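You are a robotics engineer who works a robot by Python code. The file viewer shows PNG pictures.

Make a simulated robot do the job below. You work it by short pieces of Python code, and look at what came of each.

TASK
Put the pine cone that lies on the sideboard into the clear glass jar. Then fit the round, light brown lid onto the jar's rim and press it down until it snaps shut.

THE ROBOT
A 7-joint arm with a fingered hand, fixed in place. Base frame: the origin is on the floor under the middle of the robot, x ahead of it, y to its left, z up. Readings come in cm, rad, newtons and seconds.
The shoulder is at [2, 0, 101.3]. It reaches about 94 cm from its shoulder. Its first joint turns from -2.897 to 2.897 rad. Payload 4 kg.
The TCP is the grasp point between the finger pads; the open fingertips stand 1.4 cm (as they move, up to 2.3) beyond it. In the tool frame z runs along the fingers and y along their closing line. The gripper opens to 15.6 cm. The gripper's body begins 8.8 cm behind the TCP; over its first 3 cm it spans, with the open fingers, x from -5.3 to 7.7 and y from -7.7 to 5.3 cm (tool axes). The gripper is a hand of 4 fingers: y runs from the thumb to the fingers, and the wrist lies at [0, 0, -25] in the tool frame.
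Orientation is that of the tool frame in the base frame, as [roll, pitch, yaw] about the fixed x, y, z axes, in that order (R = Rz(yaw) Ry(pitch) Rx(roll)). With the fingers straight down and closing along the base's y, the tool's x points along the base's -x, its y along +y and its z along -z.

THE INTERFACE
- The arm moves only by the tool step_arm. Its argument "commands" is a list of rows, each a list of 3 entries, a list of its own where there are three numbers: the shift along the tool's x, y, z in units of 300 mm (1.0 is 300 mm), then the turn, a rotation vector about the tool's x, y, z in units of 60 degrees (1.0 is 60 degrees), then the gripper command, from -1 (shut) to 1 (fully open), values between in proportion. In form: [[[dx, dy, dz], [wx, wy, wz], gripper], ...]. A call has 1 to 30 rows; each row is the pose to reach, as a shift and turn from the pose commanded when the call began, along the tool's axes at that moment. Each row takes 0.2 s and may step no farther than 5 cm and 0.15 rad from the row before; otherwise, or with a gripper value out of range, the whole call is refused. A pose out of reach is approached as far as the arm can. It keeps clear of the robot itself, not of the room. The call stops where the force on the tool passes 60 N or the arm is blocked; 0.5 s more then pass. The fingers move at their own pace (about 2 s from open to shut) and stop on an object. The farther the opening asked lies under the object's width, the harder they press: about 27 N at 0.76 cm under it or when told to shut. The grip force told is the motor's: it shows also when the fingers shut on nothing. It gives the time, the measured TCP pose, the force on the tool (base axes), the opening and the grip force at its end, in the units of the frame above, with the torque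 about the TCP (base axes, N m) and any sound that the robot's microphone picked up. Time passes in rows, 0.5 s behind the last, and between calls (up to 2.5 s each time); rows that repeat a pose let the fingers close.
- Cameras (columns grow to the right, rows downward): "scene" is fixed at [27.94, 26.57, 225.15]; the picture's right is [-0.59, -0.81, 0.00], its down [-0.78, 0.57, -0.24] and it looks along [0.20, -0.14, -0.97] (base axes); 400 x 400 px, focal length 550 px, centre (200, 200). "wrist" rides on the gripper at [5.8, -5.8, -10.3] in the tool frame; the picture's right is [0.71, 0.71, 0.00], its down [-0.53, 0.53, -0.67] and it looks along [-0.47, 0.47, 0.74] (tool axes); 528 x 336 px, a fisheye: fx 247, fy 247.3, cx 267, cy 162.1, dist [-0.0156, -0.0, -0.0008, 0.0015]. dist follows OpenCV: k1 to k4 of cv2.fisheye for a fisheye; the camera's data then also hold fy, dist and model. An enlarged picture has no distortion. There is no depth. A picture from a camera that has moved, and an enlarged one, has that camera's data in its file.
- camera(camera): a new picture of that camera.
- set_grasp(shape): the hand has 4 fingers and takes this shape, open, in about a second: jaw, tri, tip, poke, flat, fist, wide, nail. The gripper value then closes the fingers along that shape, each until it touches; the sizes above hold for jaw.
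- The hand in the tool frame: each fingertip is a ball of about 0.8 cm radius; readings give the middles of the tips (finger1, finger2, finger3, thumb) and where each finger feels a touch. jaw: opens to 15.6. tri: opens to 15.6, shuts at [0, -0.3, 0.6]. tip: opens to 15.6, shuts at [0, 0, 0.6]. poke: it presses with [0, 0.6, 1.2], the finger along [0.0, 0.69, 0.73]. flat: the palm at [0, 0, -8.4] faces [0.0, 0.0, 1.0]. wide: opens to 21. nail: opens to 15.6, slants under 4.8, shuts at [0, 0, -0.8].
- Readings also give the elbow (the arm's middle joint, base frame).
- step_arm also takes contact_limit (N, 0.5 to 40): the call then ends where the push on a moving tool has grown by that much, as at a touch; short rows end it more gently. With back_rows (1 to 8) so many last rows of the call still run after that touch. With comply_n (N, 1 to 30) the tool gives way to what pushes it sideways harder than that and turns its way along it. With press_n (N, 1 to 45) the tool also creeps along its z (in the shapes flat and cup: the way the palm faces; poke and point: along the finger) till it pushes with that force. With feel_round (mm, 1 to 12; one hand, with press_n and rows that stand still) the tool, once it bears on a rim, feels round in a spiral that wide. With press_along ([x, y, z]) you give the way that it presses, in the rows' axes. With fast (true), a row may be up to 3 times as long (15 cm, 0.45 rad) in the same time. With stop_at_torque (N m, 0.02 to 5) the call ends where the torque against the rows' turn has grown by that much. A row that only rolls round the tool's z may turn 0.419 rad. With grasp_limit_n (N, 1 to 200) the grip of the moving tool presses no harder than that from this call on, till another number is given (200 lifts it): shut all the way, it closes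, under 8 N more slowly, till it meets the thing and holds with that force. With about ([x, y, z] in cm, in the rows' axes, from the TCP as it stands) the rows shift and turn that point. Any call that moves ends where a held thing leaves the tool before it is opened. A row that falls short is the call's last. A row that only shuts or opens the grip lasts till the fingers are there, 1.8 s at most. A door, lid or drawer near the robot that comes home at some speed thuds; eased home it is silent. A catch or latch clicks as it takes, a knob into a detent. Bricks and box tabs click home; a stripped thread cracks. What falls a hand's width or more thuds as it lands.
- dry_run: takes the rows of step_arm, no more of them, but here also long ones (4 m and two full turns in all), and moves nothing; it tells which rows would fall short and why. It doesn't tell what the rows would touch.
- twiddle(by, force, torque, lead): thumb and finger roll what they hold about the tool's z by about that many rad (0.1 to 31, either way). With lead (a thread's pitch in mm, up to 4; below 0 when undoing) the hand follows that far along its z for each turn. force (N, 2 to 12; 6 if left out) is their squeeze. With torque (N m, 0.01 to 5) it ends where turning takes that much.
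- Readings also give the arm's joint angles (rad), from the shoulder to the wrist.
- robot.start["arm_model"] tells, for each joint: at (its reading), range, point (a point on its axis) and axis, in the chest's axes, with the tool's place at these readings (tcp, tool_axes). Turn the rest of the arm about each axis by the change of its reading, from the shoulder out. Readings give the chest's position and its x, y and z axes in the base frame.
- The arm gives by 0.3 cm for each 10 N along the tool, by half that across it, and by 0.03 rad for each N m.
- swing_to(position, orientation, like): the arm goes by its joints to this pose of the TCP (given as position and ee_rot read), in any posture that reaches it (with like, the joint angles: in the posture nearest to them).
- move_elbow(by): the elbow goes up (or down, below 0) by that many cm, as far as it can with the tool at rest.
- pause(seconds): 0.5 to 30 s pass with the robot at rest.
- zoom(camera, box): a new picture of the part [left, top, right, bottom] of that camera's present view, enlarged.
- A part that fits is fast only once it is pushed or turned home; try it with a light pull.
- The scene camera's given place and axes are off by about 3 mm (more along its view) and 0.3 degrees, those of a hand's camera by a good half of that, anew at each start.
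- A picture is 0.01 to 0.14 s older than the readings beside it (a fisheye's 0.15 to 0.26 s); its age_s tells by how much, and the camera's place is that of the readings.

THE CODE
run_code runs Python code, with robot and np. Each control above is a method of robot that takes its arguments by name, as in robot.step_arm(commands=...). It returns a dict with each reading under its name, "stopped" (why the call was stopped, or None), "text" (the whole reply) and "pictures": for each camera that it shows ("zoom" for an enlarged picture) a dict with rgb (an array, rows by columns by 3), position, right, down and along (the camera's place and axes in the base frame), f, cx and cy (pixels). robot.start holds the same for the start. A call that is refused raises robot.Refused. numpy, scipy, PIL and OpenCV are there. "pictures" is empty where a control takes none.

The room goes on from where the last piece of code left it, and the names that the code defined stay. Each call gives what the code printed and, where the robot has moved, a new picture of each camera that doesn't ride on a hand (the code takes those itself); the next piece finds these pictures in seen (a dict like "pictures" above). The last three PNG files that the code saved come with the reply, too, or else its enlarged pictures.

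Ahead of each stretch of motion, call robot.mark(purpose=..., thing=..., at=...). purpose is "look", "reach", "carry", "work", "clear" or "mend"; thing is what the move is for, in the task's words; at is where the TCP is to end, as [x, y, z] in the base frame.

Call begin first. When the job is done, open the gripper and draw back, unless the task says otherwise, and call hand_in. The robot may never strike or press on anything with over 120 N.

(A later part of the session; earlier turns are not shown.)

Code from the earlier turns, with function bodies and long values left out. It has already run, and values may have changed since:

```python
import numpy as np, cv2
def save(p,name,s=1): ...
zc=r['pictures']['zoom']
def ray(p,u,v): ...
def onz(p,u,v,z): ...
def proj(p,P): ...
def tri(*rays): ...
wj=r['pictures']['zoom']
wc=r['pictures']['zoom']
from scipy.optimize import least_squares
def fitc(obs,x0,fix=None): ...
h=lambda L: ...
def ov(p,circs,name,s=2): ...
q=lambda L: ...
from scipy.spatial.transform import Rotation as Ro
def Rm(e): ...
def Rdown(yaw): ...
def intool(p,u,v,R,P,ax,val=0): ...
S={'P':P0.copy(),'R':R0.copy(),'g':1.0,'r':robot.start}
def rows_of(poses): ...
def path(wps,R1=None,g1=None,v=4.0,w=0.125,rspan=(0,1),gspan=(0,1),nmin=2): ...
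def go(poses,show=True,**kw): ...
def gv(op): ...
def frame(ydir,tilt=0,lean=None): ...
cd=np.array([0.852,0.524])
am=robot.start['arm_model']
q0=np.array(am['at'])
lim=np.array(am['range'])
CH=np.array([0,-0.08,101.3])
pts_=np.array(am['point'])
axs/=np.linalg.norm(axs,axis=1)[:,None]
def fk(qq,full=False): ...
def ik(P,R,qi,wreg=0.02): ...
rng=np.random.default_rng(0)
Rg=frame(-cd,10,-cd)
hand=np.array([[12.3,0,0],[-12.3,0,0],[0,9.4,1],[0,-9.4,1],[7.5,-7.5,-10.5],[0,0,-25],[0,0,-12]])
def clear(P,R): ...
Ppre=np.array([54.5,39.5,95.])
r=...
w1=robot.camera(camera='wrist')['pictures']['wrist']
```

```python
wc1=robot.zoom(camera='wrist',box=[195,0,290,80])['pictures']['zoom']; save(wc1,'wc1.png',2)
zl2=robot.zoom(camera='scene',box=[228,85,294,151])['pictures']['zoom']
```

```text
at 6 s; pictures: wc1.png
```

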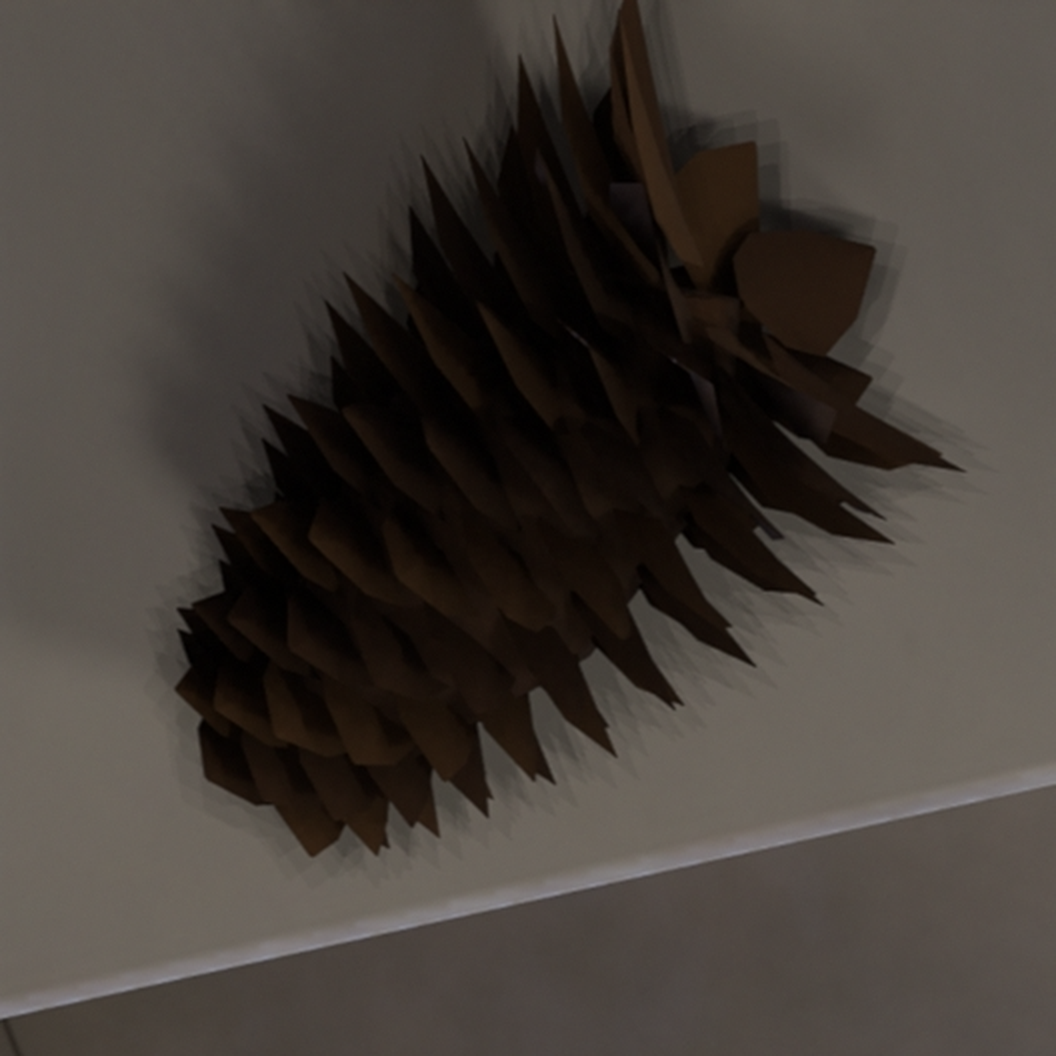

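```python
T=lambda *a:(lambda X:(X[0].round(2),np.round(X[1],2)))(tri(*[ray(p,u/2,v/2) for p,u,v in a]))
print('base',T((zc,405,238),(wc,275,495),(wc1,715,315)))
print('scale A',T((zc,489,210),(wc1,875,248)), T((wc,232,412),(wc1,875,248)))
print('scale B',T((zc,421,194),(wc1,755,142)), T((wc,222,451),(wc1,755,142)))
print('scale C',T((zc,541,260),(wc1,965,470)), T((wc,271,403),(wc1,965,470)))
for uv in [(520,55),(422,155),(345,272),(265,405),(178,608),(205,775),(312,856),(380,853),(555,783),(683,706),(755,665),(893,541),(965,470)]:
    P=onz(wc1,uv[0]/2,uv[1]/2,82.0); d=P[:2]-[60.3,42.9]
    print(uv,P.round(2),'across',(d@cd).round(2),'along',(d@[0.524,-0.852]).round(2))
for z in (79.5,80,80.5): print(z,onz(wc1,0,998/2,z).round(2),onz(wc1,1055/2,765/2,z).round(2),onz(zc,400,283/2,z).round(2),onz(wc,23/2,0,z).round(2))
```

```text
base (array([61.63, 40.51, 82.21]), array([0.08, 0.28, 0.2 ]))
scale A (array([61.69, 39.26, 79.45]), array([0.09, 0.09])) (array([61.79, 39.22, 80.2 ]), array([0.13, 0.13]))
scale B (array([62.73, 40.17, 79.69]), array([0.11, 0.11])) (array([62.82, 40.14, 80.29]), array([0.12, 0.12]))
scale C (array([59.78, 38.69, 81.55]), array([0.01, 0.01])) (array([60.05, 38.51, 81.44]), array([0.33, 0.33]))
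(520, 55) [63.64 41.82 82.  ] across 2.28 along 2.67
(422, 155) [63.18 42.89 82.  ] across 2.44 along 1.52
(345, 272) [62.53 43.86 82.  ] across 2.4 along 0.35
(265, 405) [61.73 44.96 82.  ] across 2.29 along -1.01
(178, 608) [60.32 46.44 82.  ] across 1.87 along -3.0
(205, 775) [58.84 46.73 82.  ] across 0.76 along -4.03
(312, 856) [57.88 45.89 82.  ] across -0.5 along -3.82
(380, 853) [57.76 45.17 82.  ] across -0.97 along -3.27
(555, 783) [58.03 43.17 82.  ] across -1.79 along -1.42
(683, 706) [58.44 41.72 82.  ] across -2.21 along 0.03
(755, 665) [58.64 40.93 82.  ] across -2.45 along 0.81
(893, 541) [59.38 39.41 82.  ] across -2.61 along 2.49
(965, 470) [59.8  38.64 82.  ] across -2.66 along 3.36
79.5 [56.82 51.21 79.5 ] [56.79 38.39 79.5 ] [56.8  34.98 79.5 ] [57.27 25.37 79.5 ]
80 [56.89 50.94 80.  ] [56.87 38.36 80.  ] [56.7  34.95 80.  ] [57.04 25.01 80.  ]
80.5 [56.97 50.67 80.5 ] [56.94 38.33 80.5 ] [56.6  34.93 80.5 ] [56.81 24.65 80.5 ]
at 6 s; pictures: none, as the robot has not moved
```

```python
cd=np.array([0.88,0.475]); Rg=frame(-cd,7,-cd)
Pg=np.array([60.2,42.87,83.35])
ps=path([[59.2,42.3,88.8],Pg],Rg,gv(7.6),v=2.2,gspan=(0,0.55),rspan=(0,0.6))
print(len(ps),[clear(P,R)['shade'] for P,R,g in ps])
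r=go(ps)
print([(S['P']+S['R']@np.array(t)).round(2) for t in r['fingertips']])
w2=robot.camera(camera='wrist')['pictures']['wrist']; save(w2,'w2.png',2)
```

```text
9 [5.7, 4.3, 2.8, 1.6, 1.1, 1.9, 3.4, 4.5, 4.6]
time_s: 7.9
position: [59.58, 42.63, 86.49]
ee_rot: [-3.018, 0.002, -1.073]
force: [0.3, -0.1, 0.2]
torque: [-0.01, -0.01, 0.0]
opening: 7.41
gripper_force: 0.1
shape: tip
fingertips: [[11.19, -0.03, -0.96], [0.04, 4.43, 0.57], [-11.25, 0.0, -0.91], [-0.09, -4.62, 0.52]]
joint angles: [-0.581, 1.344, 0.649, 0.194, 2.487, -1.52, 0.201]
elbow: [27.82, 19.73, 105.74]
out of reach, approached as far as the arm can: row 7 (row 7: the arm is stretched; short by 0.9 cm and 0.0 rad)
joints allow a turn about the tool's z of: [2.793, -3.142]
chest position: [-0.01, -0.08, 101.29]
chest axes: [[1.0, 0.0, 0.0], [0.0, 1.0, 0.0], [0.0, 0.0, 1.0]]
[array([65.44, 32.98, 84.31]), array([56.41, 40.78, 82.24]), array([54.76, 52.72, 84.25]), array([64.25, 45.16, 83.4 ])]
at 8 s; pictures: scene, w2.png
```

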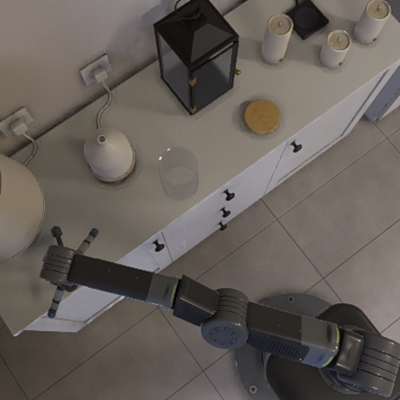

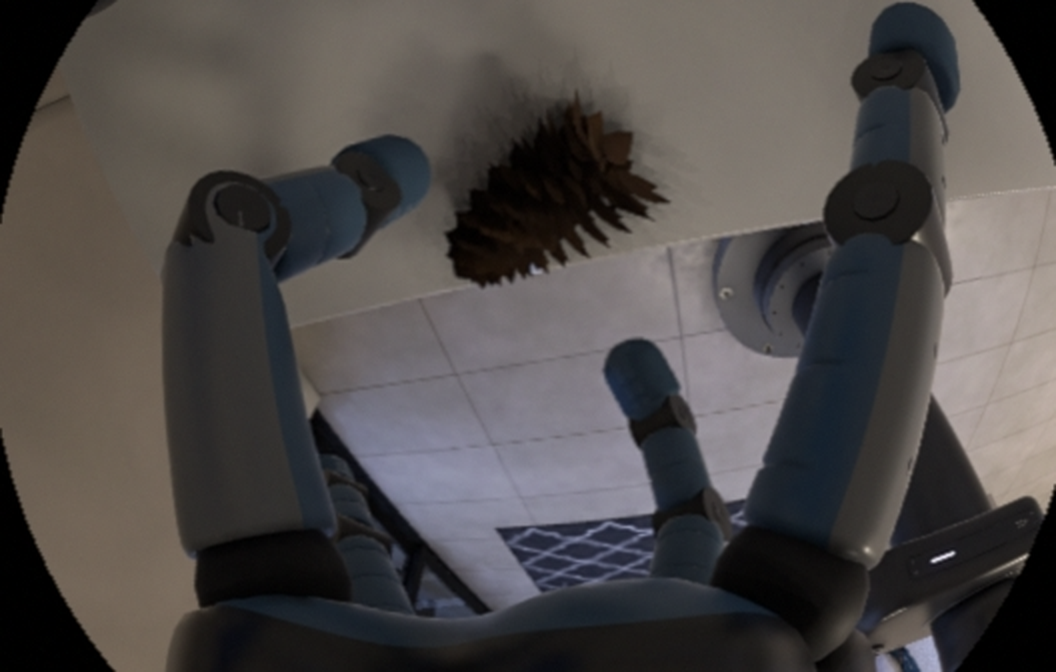

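```python
def go(poses,show=True,**kw):
    r=robot.step_arm(commands=rows_of(poses),**kw)
    S['r']=r; S['g']=poses[-1][2]
    if r['stopped'] or 'out of reach' in r['text'] or any(k in kw for k in('press_n','comply_n')):
        sync(r)
    else:
        S['P']=np.array(poses[-1][0],float);S['R']=poses[-1][1]
    if show: print('\n'.join(l for l in r['text'].split('\n') if not l.startswith('chest')))
    return r
def sync(r): S['P']=np.array(r['position']);S['R']=Rm(r['ee_rot'])
def dry(ps): print(robot.dry_run(commands=rows_of(ps))['text'])
sync(S['r'])
print([(S['P']+S['R']@np.array(t)).round(2) for t in S['r']['fingertips']])
dry([(S['P'],S['R'],S['g'])])
Rg=frame(-cd,10,-cd); Pg=np.array([60.28,42.9,82.5])
ps=path([Pg],Rg,v=1.5,rspan=(0,0.8)); print(len(ps)); dry(ps)
print(T((w1,515,25),(w2,592,148)))
```

```text
[array([64.85, 32.75, 87.42]), array([55.8 , 40.53, 85.38]), array([54.11, 52.46, 87.42]), array([63.62, 44.93, 86.54])]
every row is in reach
fingertips at the last pose, as now bent (base frame): [[64.9, 32.6, 87.3], [55.9, 40.5, 85.3], [54.2, 52.3, 87.3], [63.7, 44.7, 86.4]]
4
every row is in reach
fingertips at the last pose, as now bent (base frame): [[65.5, 32.9, 83.3], [56.6, 40.8, 81.1], [54.9, 52.6, 83.3], [64.5, 45.0, 82.6]]
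(array([61.91, 40.57, 81.86]), array([0.04, 0.04]))
at 8 s; pictures: scene
```

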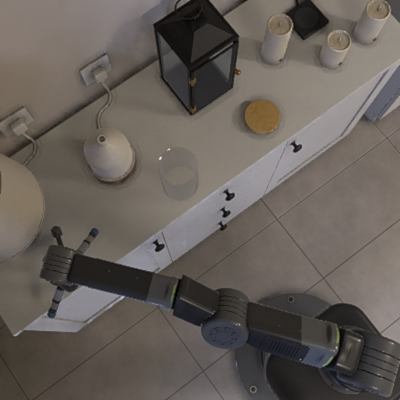

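```python
S['P']=S['P']+np.array([0.07,-0.12,-0.1])
ps=path([Pg],Rg,v=1.5,rspan=(0,0.8))
ps+=[(Pg,Rg,-1)]
r=go(ps,grasp_limit_n=9)
w3=robot.camera(camera='wrist')['pictures']['wrist']; save(w3,'w3.png',2)
```

```text
time_s: 11.3
position: [60.35, 42.99, 82.46]
ee_rot: [-2.965, 0.001, -1.079]
force: [0.4, -0.9, 0.8]
torque: [0.01, -0.01, 0.0]
opening: 3.46
gripper_force: 8.6
shape: tip
fingertips: [[10.38, 0.07, -0.18], [-0.01, 2.43, 0.54], [-10.55, -0.08, -0.28], [-0.07, -2.32, 0.61]]
touch: [-, [0.1, 1.89, 0.49], -, [0.1, -1.71, 0.65]]
joint angles: [-0.468, 1.248, 0.651, 0.559, 2.468, -1.272, 0.318]
elbow: [29.47, 16.16, 109.1]
joints allow a turn about the tool's z of: [2.793, -3.316]
at 11 s; pictures: scene, w3.png
```

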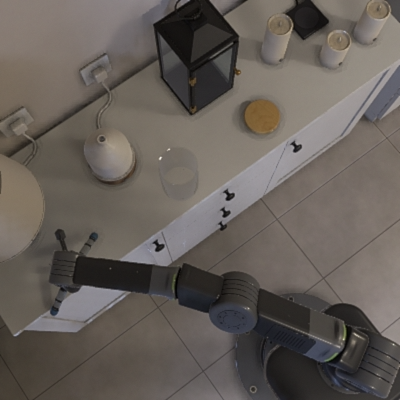

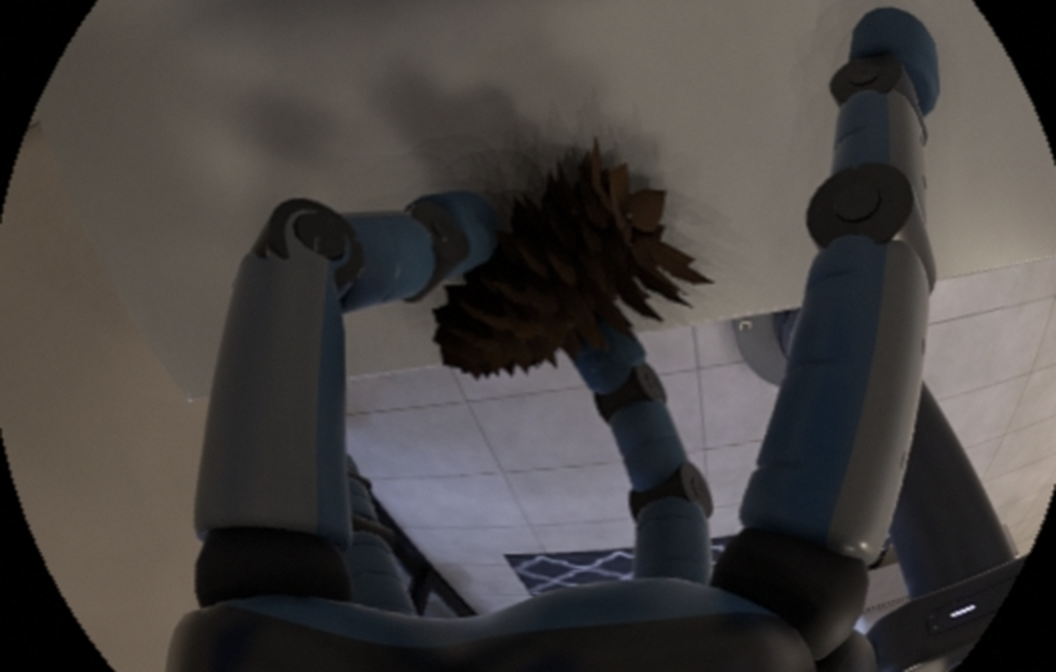

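```python
Pm=np.array(r['position']);Rmm=Rm(r['ee_rot'])
for nm,uv in [('tip',(463,232)),('j1',(422,250)),('j2',(300,252)),('j2 out',(262,232)),('j2 top',(300,200)),('mid out',(375,212)),('j1 out',(425,197)),('base',(275,570))]:
    print(nm,intool(w3,uv[0]/2,uv[1]/2,Rmm,Pm,0).round(1))
for nm,uv,x in [('thumb j2 axle',(318,237),0.9),('thumb j1 axle',(447,238),0.8),('f2 j1 axle',(650,383),0.8),('f2 j2 axle',(697,490),0.9)]:
    print(nm,intool(w3,uv[0]/2,uv[1]/2,Rmm,Pm,0,x).round(2))
for nm,uv,x in [('thumb j2 axle (7.4)',(243,207),0.9),('thumb j1 axle',(372,175),0.8)]:
    print(nm,intool(w2,uv[0]/2,uv[1]/2,Rm([-3.018,0.002,-1.073]),np.array([59.58,42.63,86.49]),0,x).round(2))
for uv in [(597,140),(712,281),(437,335),(475,378),(665,192)]:
    print(uv,intool(w3,uv[0]/2,uv[1]/2,Rmm,Pm,2,0.5).round(2))
```

```text
tip [ 0.  -2.6 -0.1]
j1 [ 0.  -3.5 -1.8]
j2 [ 0.  -5.6 -4. ]
j2 out [ 0.  -6.3 -4.1]
j2 top [ 0.  -6.1 -2.9]
mid out [ 0.  -4.8 -1.7]
j1 out [ 0.  -3.9  0.1]
base [ 0.  -4.2 -8.7]
thumb j2 axle [ 0.9  -5.49 -4.52]
thumb j1 axle [ 0.8  -3.41 -2.18]
f2 j1 axle [ 0.8   3.3  -1.67]
f2 j2 axle [ 0.9   4.51 -4.54]
thumb j2 axle (7.4) [ 0.9  -6.82 -4.56]
thumb j1 axle [ 0.8  -5.4  -1.45]
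(597, 140) [ 3.68 -1.93  0.5 ]
(712, 281) [3.42 3.4  0.5 ]
(437, 335) [-3.65 -0.72  0.5 ]
(475, 378) [-4.29  1.33  0.5 ]
(665, 192) [4.03 0.22 0.5 ]
at 11 s; pictures: none, as the robot has not moved
```

```python
J=np.array([64.1,6.7,96.8])
Rj=frame([-1,-0.2])
ps=path([[58.6,42.0,87.5],[55.5,35.5,96.5],[58,20,102.5],[64.1,6.7,102]],Rj,v=3.6,rspan=(0.3,1))
print(len(ps))
for P,R,g in ps: print(P.round(1),clear(P,R),np.linalg.norm(P-25*R[:,2]-[2,-0.08,101.3]).round(1))
dry(ps)
```

```text
19
[60.1 42.9 82.9] {'jar': 19.4, 'diff': 11.6, 'shade': 5.6, 'lant': 39.6, 'candle': 66.7} 68.3
[59.7 42.7 84.1] {'jar': 19.3, 'diff': 11.8, 'shade': 4.7, 'lant': 39.7, 'candle': 66.6} 68.0
[59.1 42.4 86.1] {'jar': 18.9, 'diff': 12.0, 'shade': 3.4, 'lant': 39.6, 'candle': 66.4} 67.5
[58.2 41.6 88.7] {'jar': 18.1, 'diff': 12.2, 'shade': 2.8, 'lant': 39.3, 'candle': 65.8} 66.7
[57.1 40.1 91.4] {'jar': 16.6, 'diff': 12.2, 'shade': 4.3, 'lant': 38.5, 'candle': 64.7} 65.6
[56.1 38.2 94. ] {'jar': 14.7, 'diff': 12.1, 'shade': 6.3, 'lant': 37.2, 'candle': 63.0} 64.3
[55.5 36.  96.1] {'jar': 12.6, 'diff': 11.8, 'shade': 6.4, 'lant': 35.6, 'candle': 61.0} 63.5
[55.6 33.6 97.8] {'jar': 10.2, 'diff': 11.3, 'shade': 6.5, 'lant': 33.6, 'candle': 58.7} 63.2
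[55.9 30.8 99.3] {'jar': 7.6, 'diff': 10.8, 'shade': 7.3, 'lant': 31.2, 'candle': 55.9} 63.1
[ 56.4  27.8 100.7] {'jar': 5.3, 'diff': 10.7, 'shade': 9.0, 'lant': 28.6, 'candle': 52.9} 63.0
[ 57.   24.6 101.8] {'jar': 4.1, 'diff': 9.3, 'shade': 11.3, 'lant': 25.9, 'candle': 49.8} 63.1
[ 57.7  21.5 102.4] {'jar': 4.3, 'diff': 7.0, 'shade': 13.8, 'lant': 23.2, 'candle': 46.7} 63.2
[ 58.4  18.5 102.5] {'jar': 4.4, 'diff': 5.2, 'shade': 16.2, 'lant': 20.8, 'candle': 43.7} 63.4
[ 59.4  15.6 102.5] {'jar': 4.4, 'diff': 3.6, 'shade': 18.2, 'lant': 18.3, 'candle': 40.7} 63.9
[ 60.7  12.7 102.4] {'jar': 4.4, 'diff': 2.7, 'shade': 19.0, 'lant': 15.2, 'candle': 37.6} 64.8
[ 62.1  10.1 102.3] {'jar': 5.1, 'diff': 2.5, 'shade': 19.9, 'lant': 12.1, 'candle': 34.7} 65.9
[ 63.2   8.2 102.2] {'jar': 4.8, 'diff': 2.9, 'shade': 20.6, 'lant': 9.8, 'candle': 32.6} 66.8
[ 63.9   7.1 102. ] {'jar': 4.9, 'diff': 3.3, 'shade': 21.1, 'lant': 8.5, 'candle': 31.3} 67.3
[ 64.1   6.7 102. ] {'jar': 4.9, 'diff': 3.5, 'shade': 21.3, 'lant': 8.0, 'candle': 30.9} 67.5
every row is in reach
fingertips at the last pose, as now bent (base frame): [[66.0, -3.4, 102.3], [61.6, 6.3, 101.6], [61.9, 17.0, 102.3], [66.2, 7.2, 101.5]]
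at 11 s; pictures: scene
```

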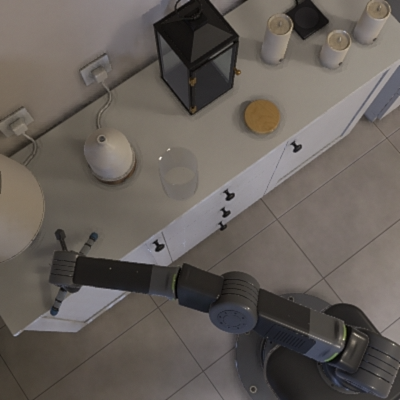

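```python
robot.mark(purpose='carry',thing='pine cone into the clear glass jar',at=[64.1,6.7,95.7])
r=go(ps)
w4=robot.camera(camera='wrist')['pictures']['wrist']; ov(w4,[(64.1,6.7,96.8,4.92),(64.1,6.7,80.3,4.22)],'w4.png')
c=proj(w4,J)[0]; print(c)
wj4=robot.zoom(camera='wrist',box=[c[0]-95,max(c[1]-95,0),c[0]+95,max(c[1]-95,0)+190])['pictures']['zoom']; save(wj4,'wj4.png',2)
```

```text
time_s: 15.6
position: [64.0, 6.76, 102.08]
ee_rot: [-3.141, -0.004, -1.377]
force: [0.3, -0.5, -0.7]
torque: [-0.01, 0.01, 0.01]
opening: 3.45
gripper_force: 9.1
shape: tip
fingertips: [[10.01, 0.02, -0.02], [-0.01, 2.43, 0.54], [-9.61, 0.06, 0.33], [-0.07, -2.32, 0.61]]
touch: [-, [0.13, 1.92, 0.47], -, [0.03, -1.69, 0.75]]
joint angles: [0.187, 0.918, 0.862, 0.691, 2.484, -1.709, 0.129]
elbow: [29.62, -2.53, 119.45]
joints allow a turn about the tool's z of: [2.967, -3.142]
[269.60652037  99.05469409]
at 16 s; pictures: scene, w4.png, wj4.png
```

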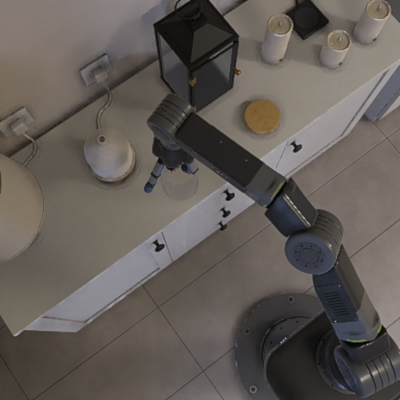

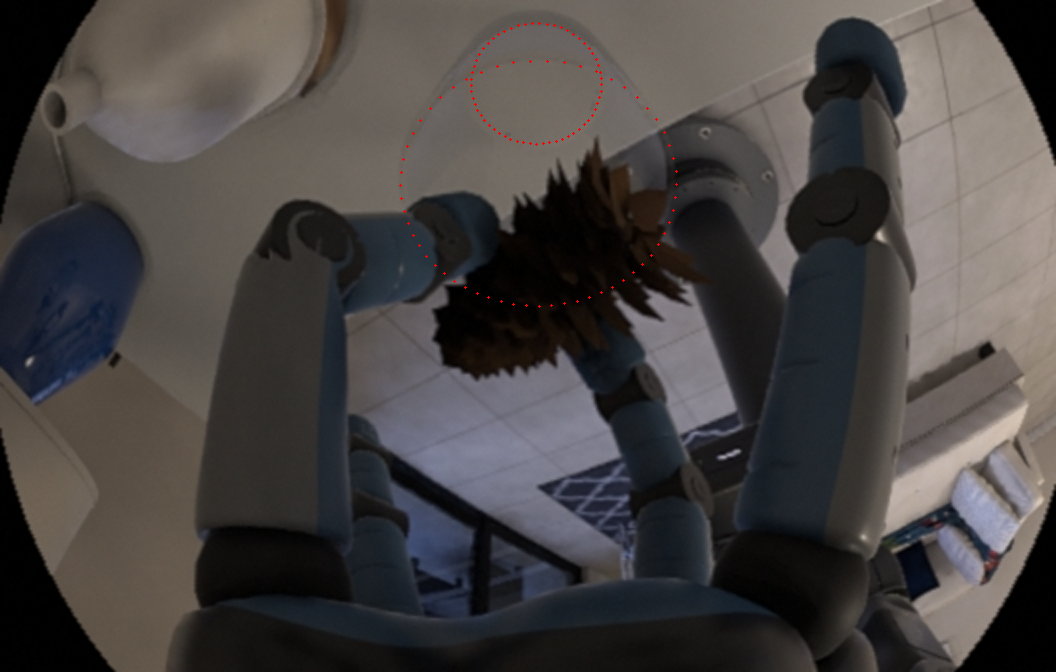

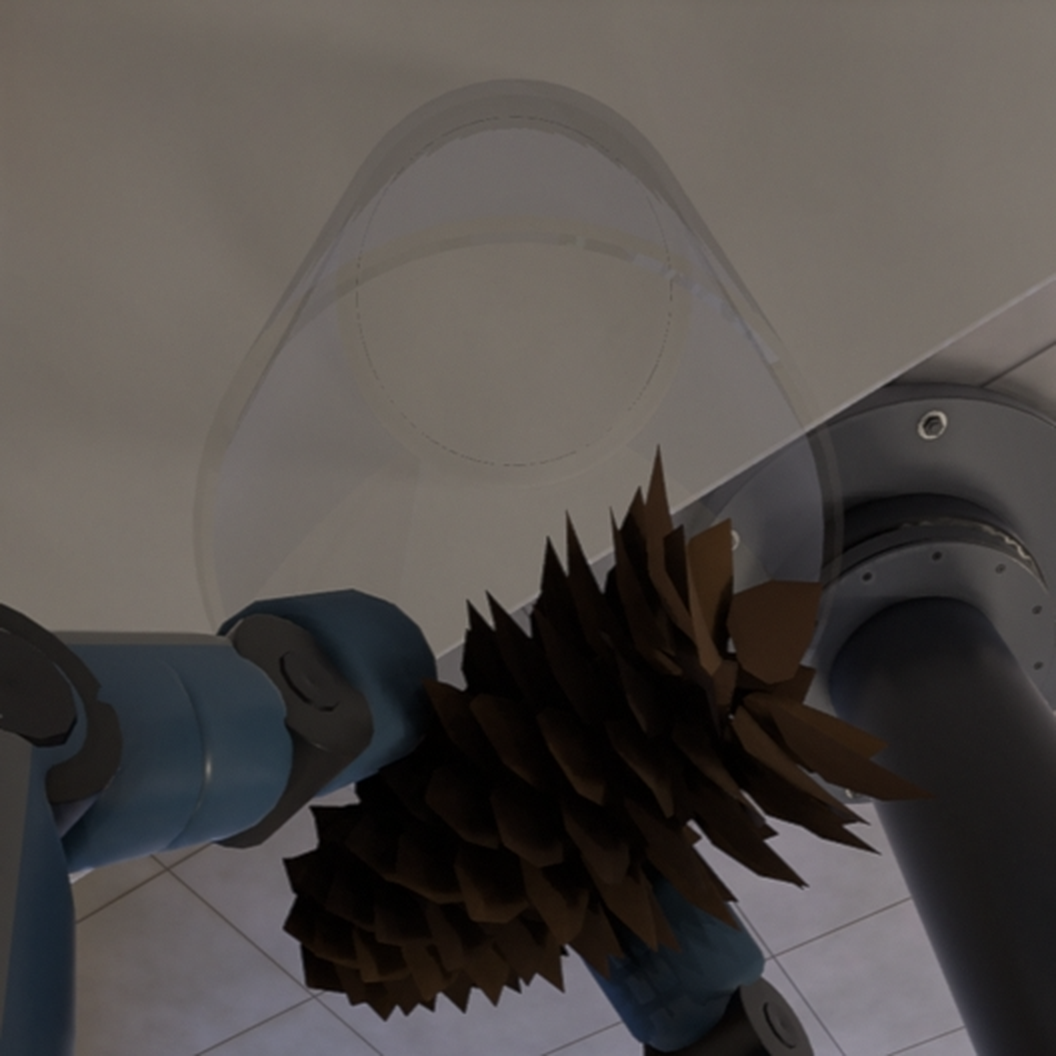

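```python
rim4=h([(193,515),(205,610),(215,410),(845,505),(828,420),(520,218),(400,237),(640,232)])
rim4i=h([(213,530),(825,520),(520,243),(400,261),(640,268),(232,440),(812,450)])
fl4=h([(357,290),(672,290),(515,116),(513,465),(430,435),(620,420),(420,155),(610,153)])
print('floor',fitc([(wj4,fl4),(wj,h([(358,285),(520,151),(718,315),(555,452),(620,176),(440,421)]))],[63,13,80,4]))
print('rim',fitc([(wj4,rim4),(wj,h([(163,760),(410,611),(470,979),(260,638),(600,668),(620,943),(240,905)]))],[64,6,96,5]))
for z in (96.4,96.8,97.2): print(z,fitc([(wj4,rim4)],[64,6,z,5],fix=z),fitc([(wj4,rim4i)],[64,6,z,5],fix=z))
def enh(p,name,s=2,lo=2,hi=98,circs=()):
    a=p['rgb'].astype(float); l,u=np.percentile(a,[lo,hi]); a=np.clip((a-l)/(u-l),0,1)*255
    ov(dict(p,rgb=a.astype(np.uint8)),circs,name,s)
enh(wj4,'e.png',2,35,99,[(64.1,6.7,96.8,4.92)])
print(wj4['position'],r['position'])
```

```text
floor (array([64.29,  6.62, 80.13,  4.2 ]), array([ 0.01, -0.03, -0.01, -0.01, -0.07, -0.02, -0.06, -0.04,  0.02,
        0.04,  0.03,  0.01,  0.03,  0.08]))
rim (array([64.37,  6.61, 96.58,  4.92]), array([ 0.01,  0.01,  0.03,  0.05,  0.05, -0.02,  0.01,  0.06, -0.02,
       -0.06, -0.06, -0.05,  0.01,  0.03, -0.05]))
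96.4 (array([64.26,  6.65, 96.4 ,  5.01]), array([-0.  , -0.01,  0.02, -0.01,  0.01, -0.04, -0.01,  0.04])) (array([64.27,  6.65, 96.4 ,  4.7 ]), array([ 0.01,  0.01, -0.01,  0.05, -0.03, -0.03, -0.  ]))
96.8 (array([64.43,  6.55, 96.8 ,  4.89]), array([-0.  , -0.01,  0.02, -0.01,  0.01, -0.04, -0.01,  0.04])) (array([64.44,  6.55, 96.84,  4.58]), array([ 0.01,  0.01, -0.01,  0.05, -0.03, -0.03, -0.  ]))
97.2 (array([64.59,  6.44, 96.78,  4.76]), array([-0.  , -0.01,  0.02, -0.01,  0.01, -0.04, -0.01,  0.03])) (array([64.6 ,  6.44, 97.2 ,  4.46]), array([ 0.01,  0.01, -0.01,  0.05, -0.03, -0.03, -0.  ]))
[ 70.82   2.43 112.37] [64.0, 6.76, 102.08]
at 16 s; pictures: e.png
```

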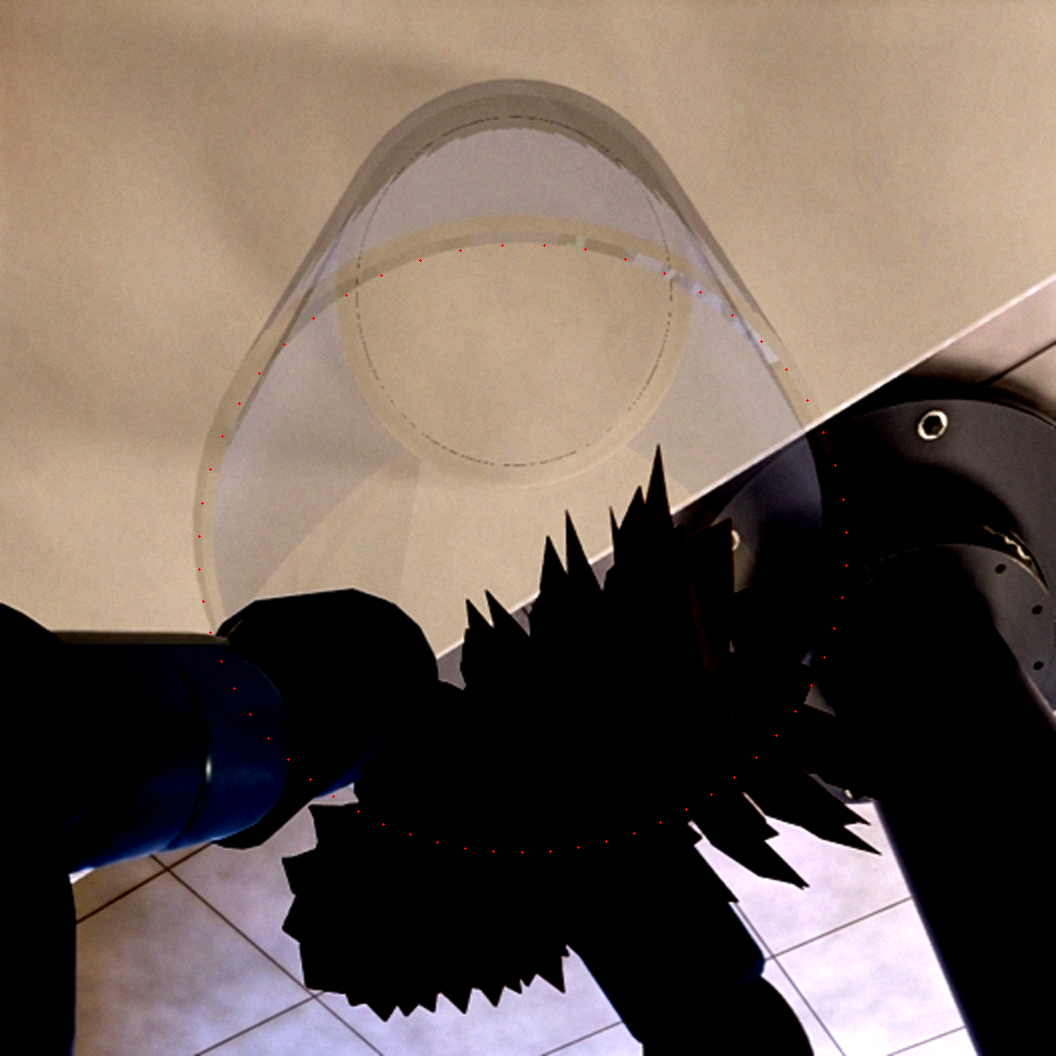

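```python
J=np.array([64.3,6.63,96.55])
ps=path([[64.32,6.6,99.8],[64.32,6.6,95.7]],v=1.2)
r=go(ps,contact_limit=3)
w5=robot.camera(camera='wrist')['pictures']['wrist']; save(w5,'w5.png',2)
```

```text
time_s: 19.0
position: [64.15, 6.67, 96.25]
ee_rot: [-3.141, -0.004, -1.377]
force: [0.2, 0.8, 0.6]
torque: [0.0, 0.02, 0.0]
opening: 3.38
gripper_force: 9.0
shape: tip
fingertips: [[10.01, 0.02, -0.02], [-0.06, 2.47, 0.6], [-9.61, 0.06, 0.33], [0.01, -2.17, 0.56]]
touch: [-, [0.11, 1.81, 0.54], -, [0.11, -1.75, 0.76]]
joint angles: [0.258, 0.929, 0.866, 0.88, 2.482, -1.553, 0.175]
elbow: [29.27, -4.21, 118.85]
joints allow a turn about the tool's z of: [2.967, -3.316]
stopped in row 7: the force on the tool changed by as much as was asked; the commanded pose now lies on the row's line, as far along as the tool got
at 19 s; pictures: scene, w5.png
```

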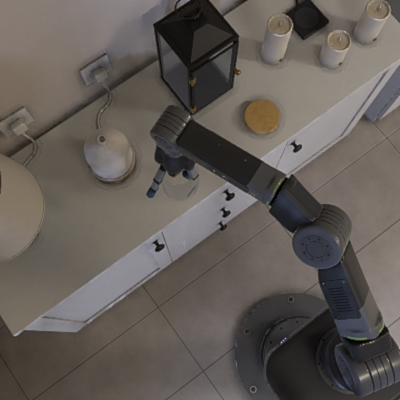

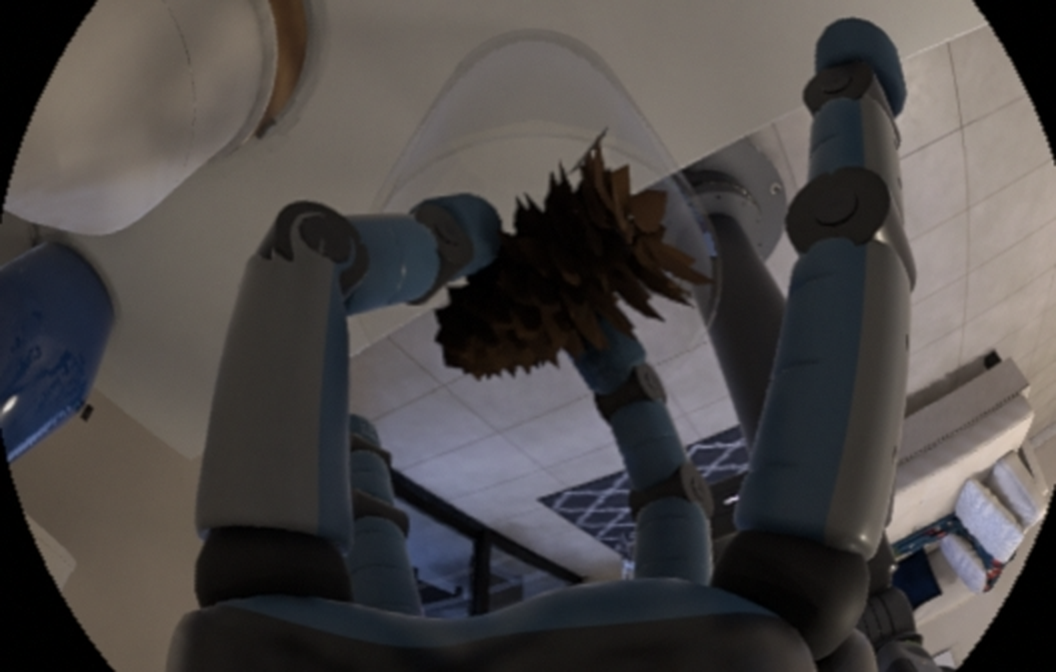

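```python
wj5=robot.zoom(camera='wrist',box=[160,5,380,225])['pictures']['zoom']; enh(wj5,'wj5.png',2,1,99,[(64.3,6.62,96.55,4.96),(64.3,6.62,80.13,4.2)]); save(wj5,'wj5b.png',2)
zj5=robot.zoom(camera='scene',box=[140,135,220,215])['pictures']['zoom']; enh(zj5,'zj5.png',2,1,99.5,[(64.07,6.64,96.76,4.92),(64.11,6.72,80.26,4.22)])
```

```text
at 19 s; pictures: wj5.png, wj5b.png, zj5.png
```

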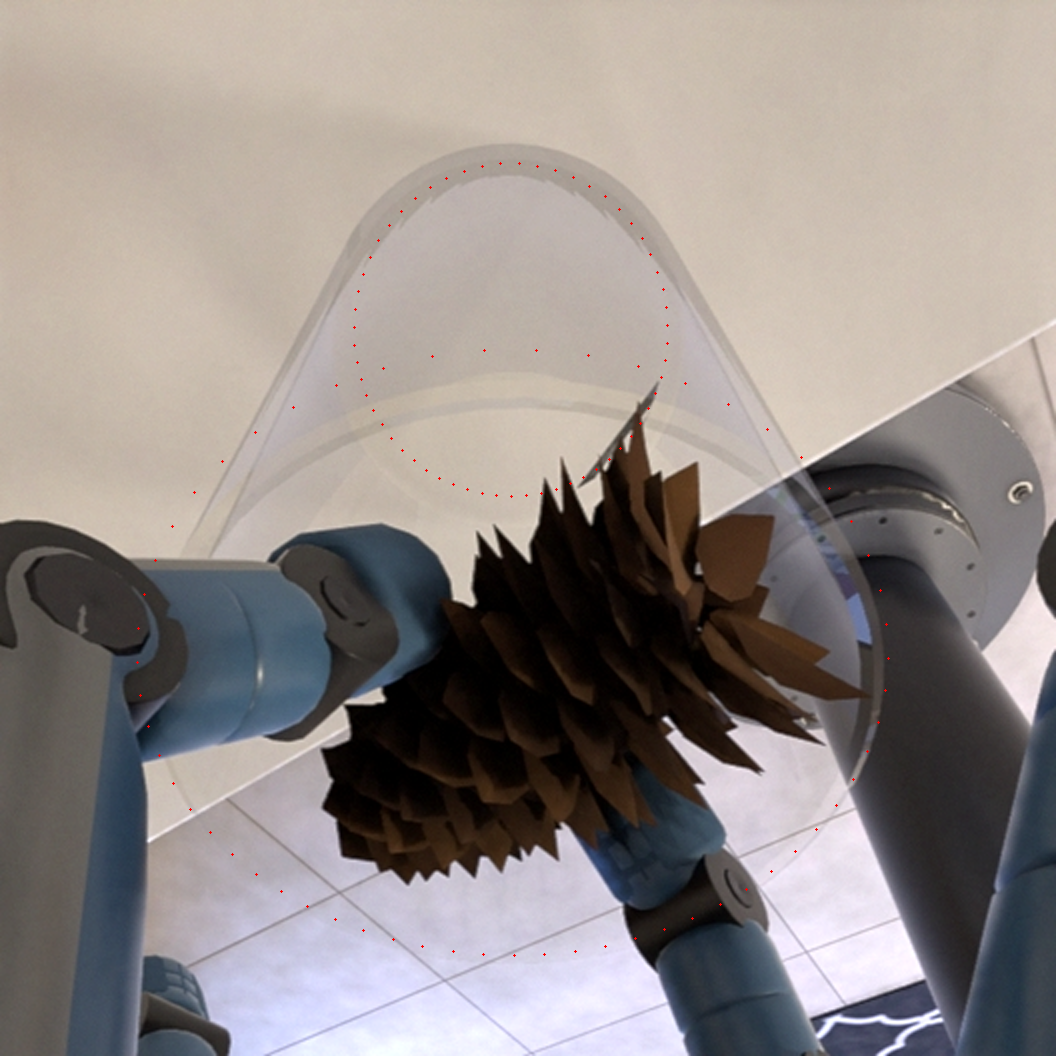

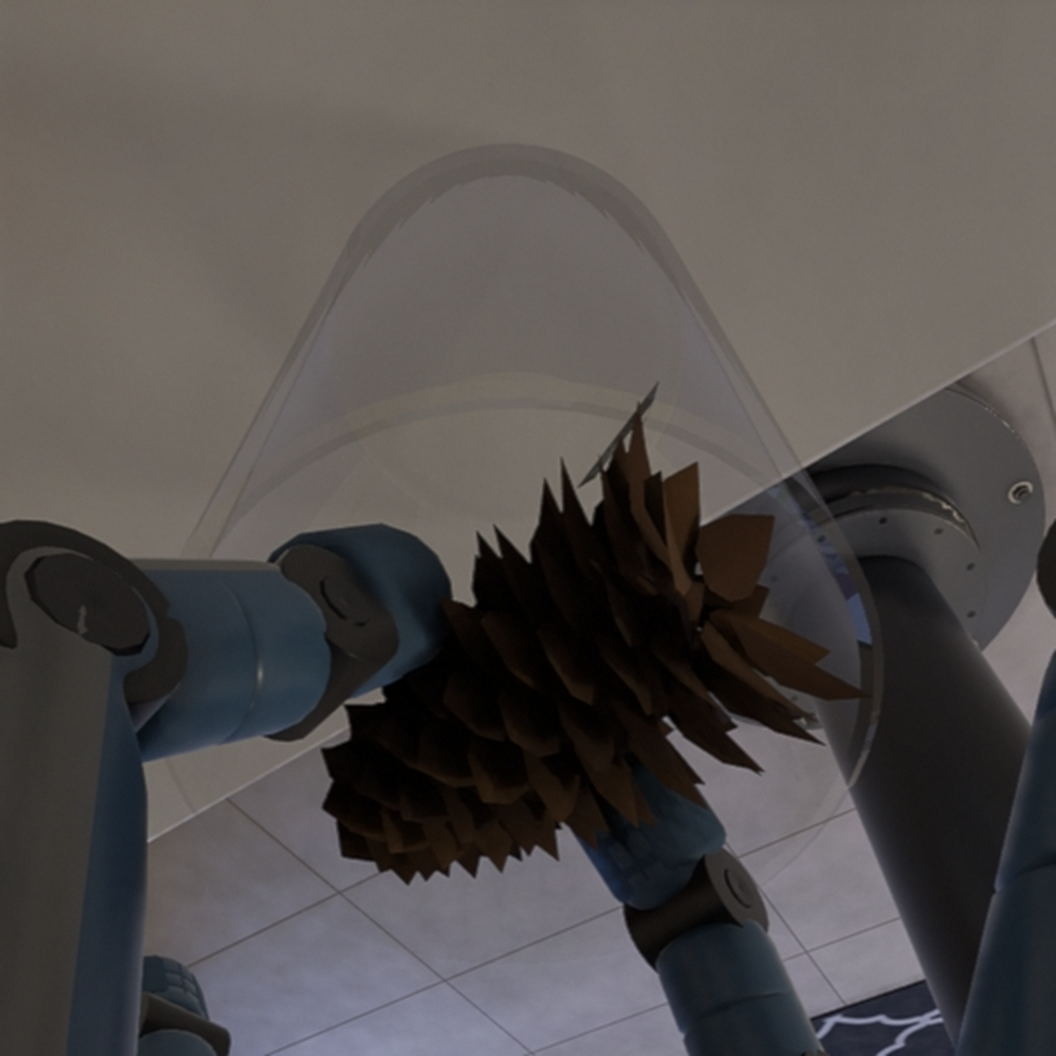

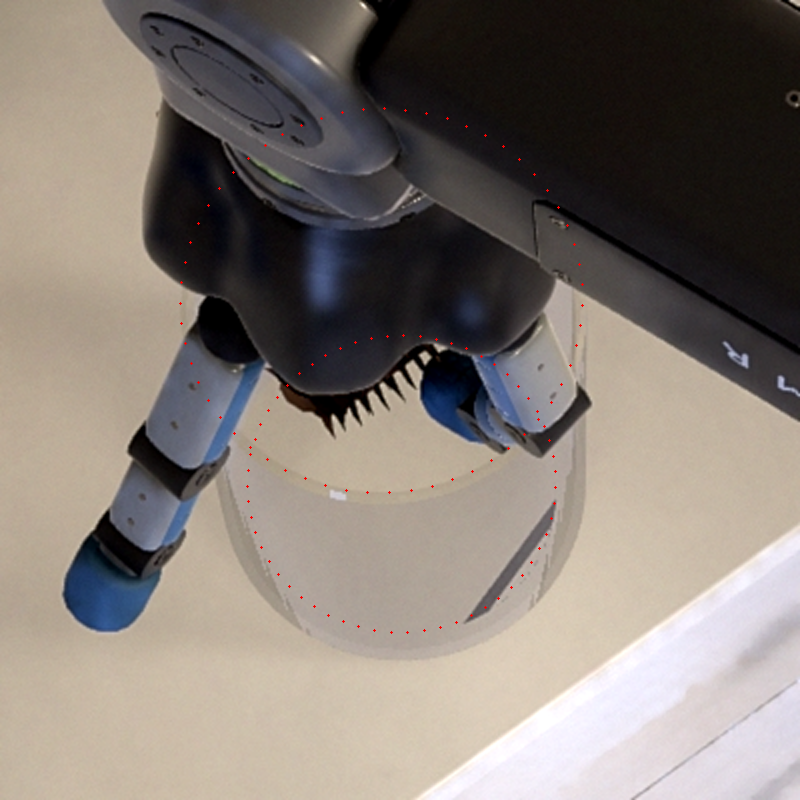

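```python
P1=S['P']+np.array([0.25,0.3,0])
ps=[(P1,S['R'],-1),(P1,S['R'],gv(4.5))]
r=go(ps)
w6=robot.camera(camera='wrist')['pictures']['wrist']; save(w6,'w6.png',2)
wj6=robot.zoom(camera='wrist',box=[160,5,380,225])['pictures']['zoom']; enh(wj6,'wj6.png',2,1,99,[(64.3,6.62,96.55,4.96),(64.3,6.62,80.13,4.2)])
zj6=robot.zoom(camera='scene',box=[140,135,220,215])['pictures']['zoom']; enh(zj6,'zj6.png',2,1,99.5,[(64.07,6.64,96.76,4.92),(64.11,6.72,80.26,4.22)])
```

```text
time_s: 20.3
position: [64.45, 6.88, 96.27]
ee_rot: [-3.141, -0.004, -1.377]
force: [1.3, 0.0, 0.8]
torque: [0.02, 0.05, 0.0]
opening: 4.56
gripper_force: 0.1
shape: tip
fingertips: [[9.78, 0.0, 0.07], [0.01, 3.02, 0.55], [-9.84, -0.05, 0.2], [-0.01, -2.91, 0.57]]
touch: [-, [-0.08, 5.07, -0.19], -, [0.09, -4.19, -0.2]]
joint angles: [0.244, 0.941, 0.862, 0.852, 2.477, -1.562, 0.171]
elbow: [29.74, -3.94, 118.82]
joints allow a turn about the tool's z of: [2.967, -3.316]
at 20 s; pictures: scene, w6.png, wj6.png, zj6.png
```

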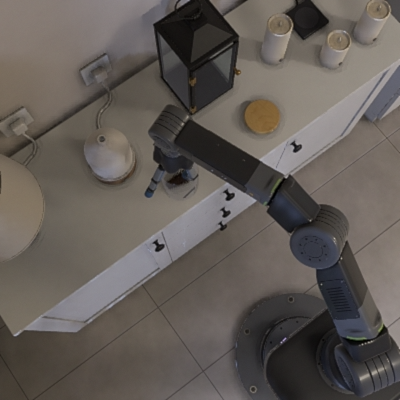

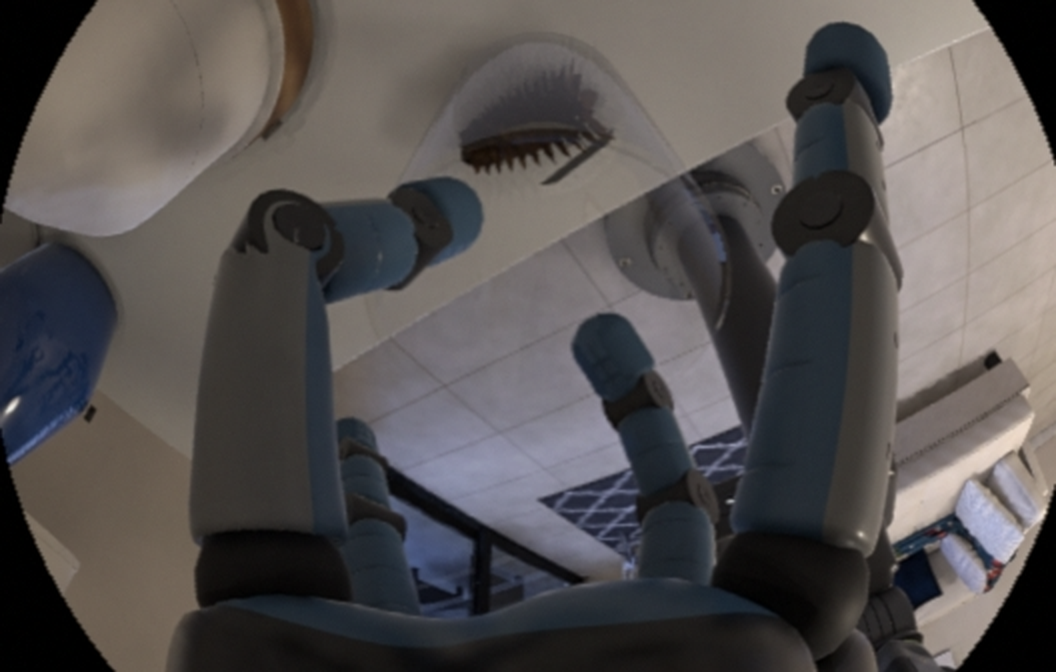

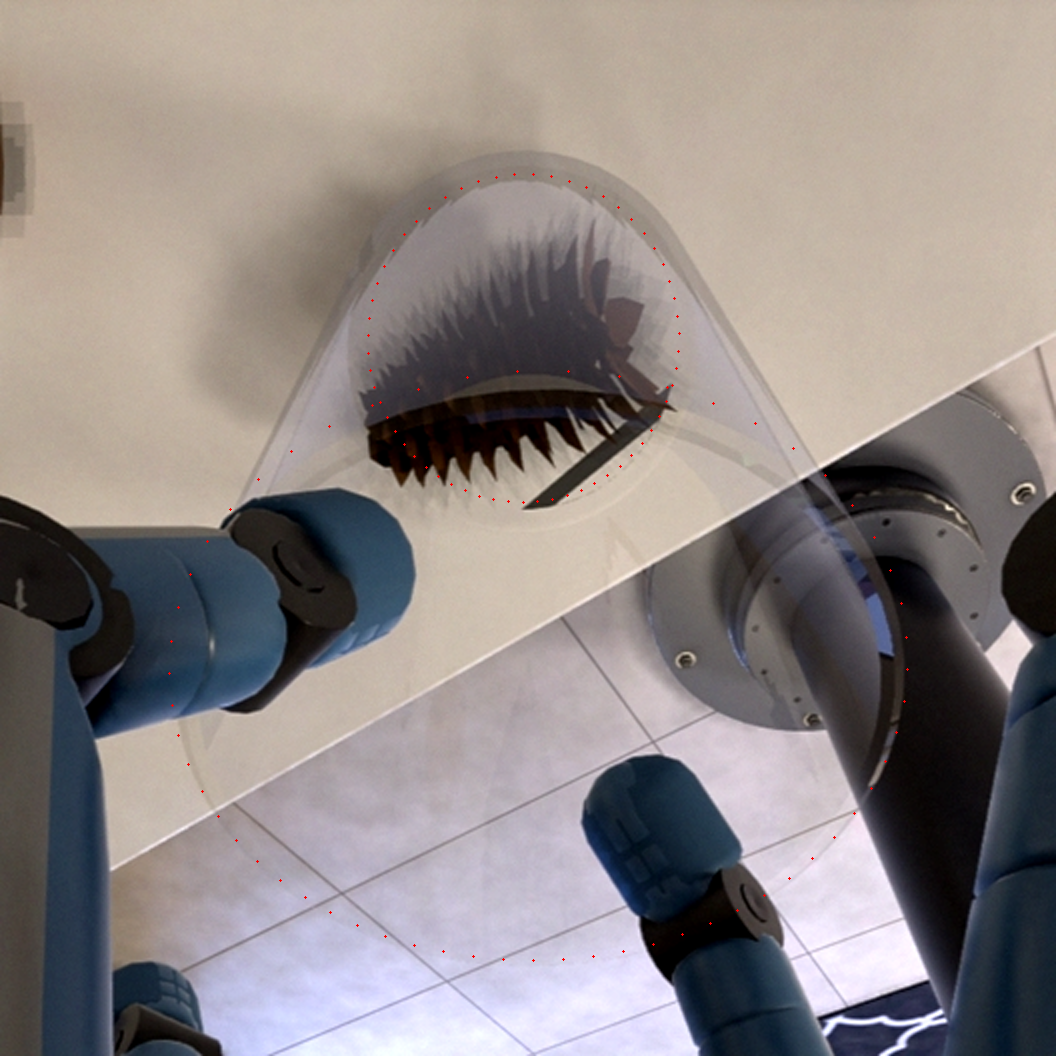

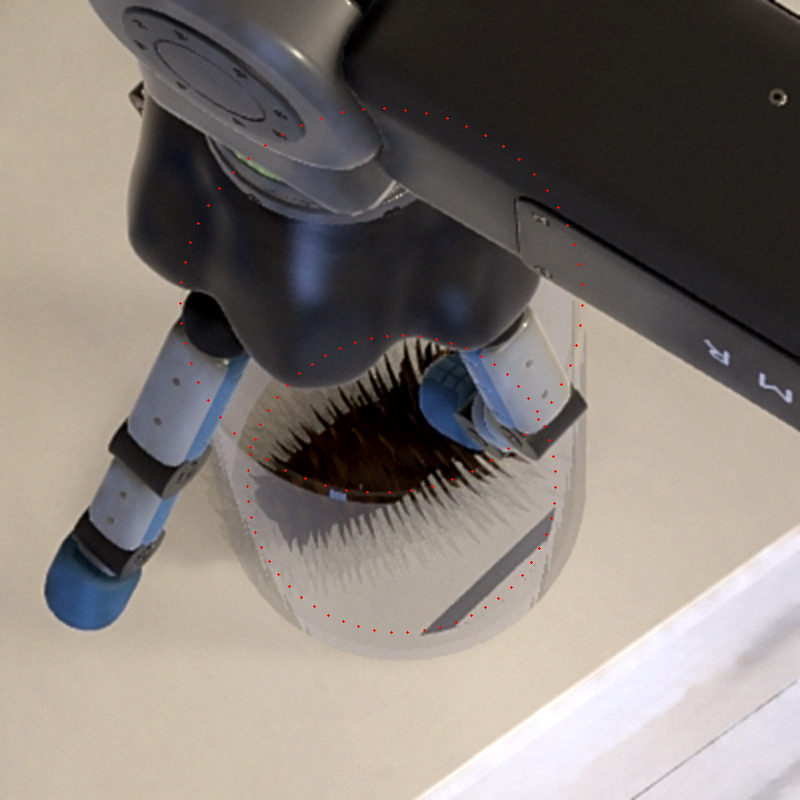

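```python
S['P']=S['P']+np.array([0.12,0,0])
robot.mark(purpose='clear',thing='pine cone',at=[64.2,6.0,101])
ps=path([[64.3,6.8,99.0],[64.0,4.5,101.3],[63.3,-8,101],[64.3,-16.5,96.5],[65.2,-21,90]],Rj,v=3.4)
gs=[]
out=[]
for P,R,g in ps:
    g=gv(3.7) if (P[2]<100 and P[1]>0) else min(1,(out[-1][2]+0.25))
    out.append((P,R,g))
ps=out
for P,R,g in ps: print(P.round(1),round(g,2),clear(P,R),np.linalg.norm(P-25*R[:,2]-[2,-0.08,101.3]).round(1))
dry(ps)
```

```text
[64.5  7.  96.8] -0.53 {'jar': 3.0, 'diff': 3.0, 'shade': 21.4, 'lant': 8.0, 'candle': 30.6} 66.1
[64.4  6.9 98.3] -0.53 {'jar': 3.1, 'diff': 3.1, 'shade': 21.3, 'lant': 8.0, 'candle': 30.6} 66.5
[ 64.1   5.8 100.6] -0.28 {'jar': 4.0, 'diff': 4.2, 'shade': 22.0, 'lant': 7.4, 'candle': 29.9} 67.0
[ 63.9   3.2 101.3] -0.03 {'jar': 4.3, 'diff': 6.6, 'shade': 24.4, 'lant': 5.7, 'candle': 27.7} 66.8
[ 63.7   0.3 101.3] 0.22 {'jar': 3.4, 'diff': 9.3, 'shade': 27.1, 'lant': 4.0, 'candle': 25.2} 66.5
[ 63.5  -2.9 101.2] 0.47 {'jar': 3.2, 'diff': 12.3, 'shade': 30.0, 'lant': 2.6, 'candle': 22.5} 66.3
[ 63.3  -6.1 101.1] 0.72 {'jar': 3.1, 'diff': 14.3, 'shade': 33.0, 'lant': 1.7, 'candle': 19.9} 66.4
[ 63.3  -9.  100.9] 0.97 {'jar': 2.9, 'diff': 16.0, 'shade': 35.7, 'lant': 1.4, 'candle': 17.6} 66.6
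[ 63.6 -11.8  99.8] 1 {'jar': 2.5, 'diff': 17.7, 'shade': 38.3, 'lant': 1.4, 'candle': 15.1} 66.9
[ 64.  -14.5  98.1] 1 {'jar': 3.6, 'diff': 19.3, 'shade': 40.8, 'lant': 1.5, 'candle': 12.8} 67.2
[ 64.3 -16.8  96.2] 1 {'jar': 5.6, 'diff': 20.8, 'shade': 43.0, 'lant': 0.9, 'candle': 11.0} 67.5
[ 64.7 -18.7  94.1] 1 {'jar': 7.5, 'diff': 22.2, 'shade': 45.0, 'lant': 0.7, 'candle': 9.7} 67.7
[ 65.  -20.1  91.9] 1 {'jar': 8.8, 'diff': 23.1, 'shade': 46.6, 'lant': 0.7, 'candle': 8.8} 67.9
[ 65.1 -20.8  90.5] 1 {'jar': 9.5, 'diff': 23.7, 'shade': 47.6, 'lant': 0.8, 'candle': 7.8} 67.9
[ 65.2 -21.   90. ] 1 {'jar': 9.7, 'diff': 23.8, 'shade': 47.9, 'lant': 0.8, 'candle': 7.4} 68.0
every row is in reach
fingertips at the last pose, as now bent (base frame): [[67.1, -30.6, 89.7], [62.2, -21.6, 89.4], [63.2, -11.4, 89.7], [68.0, -20.5, 89.3]]
at 20 s; pictures: scene
```

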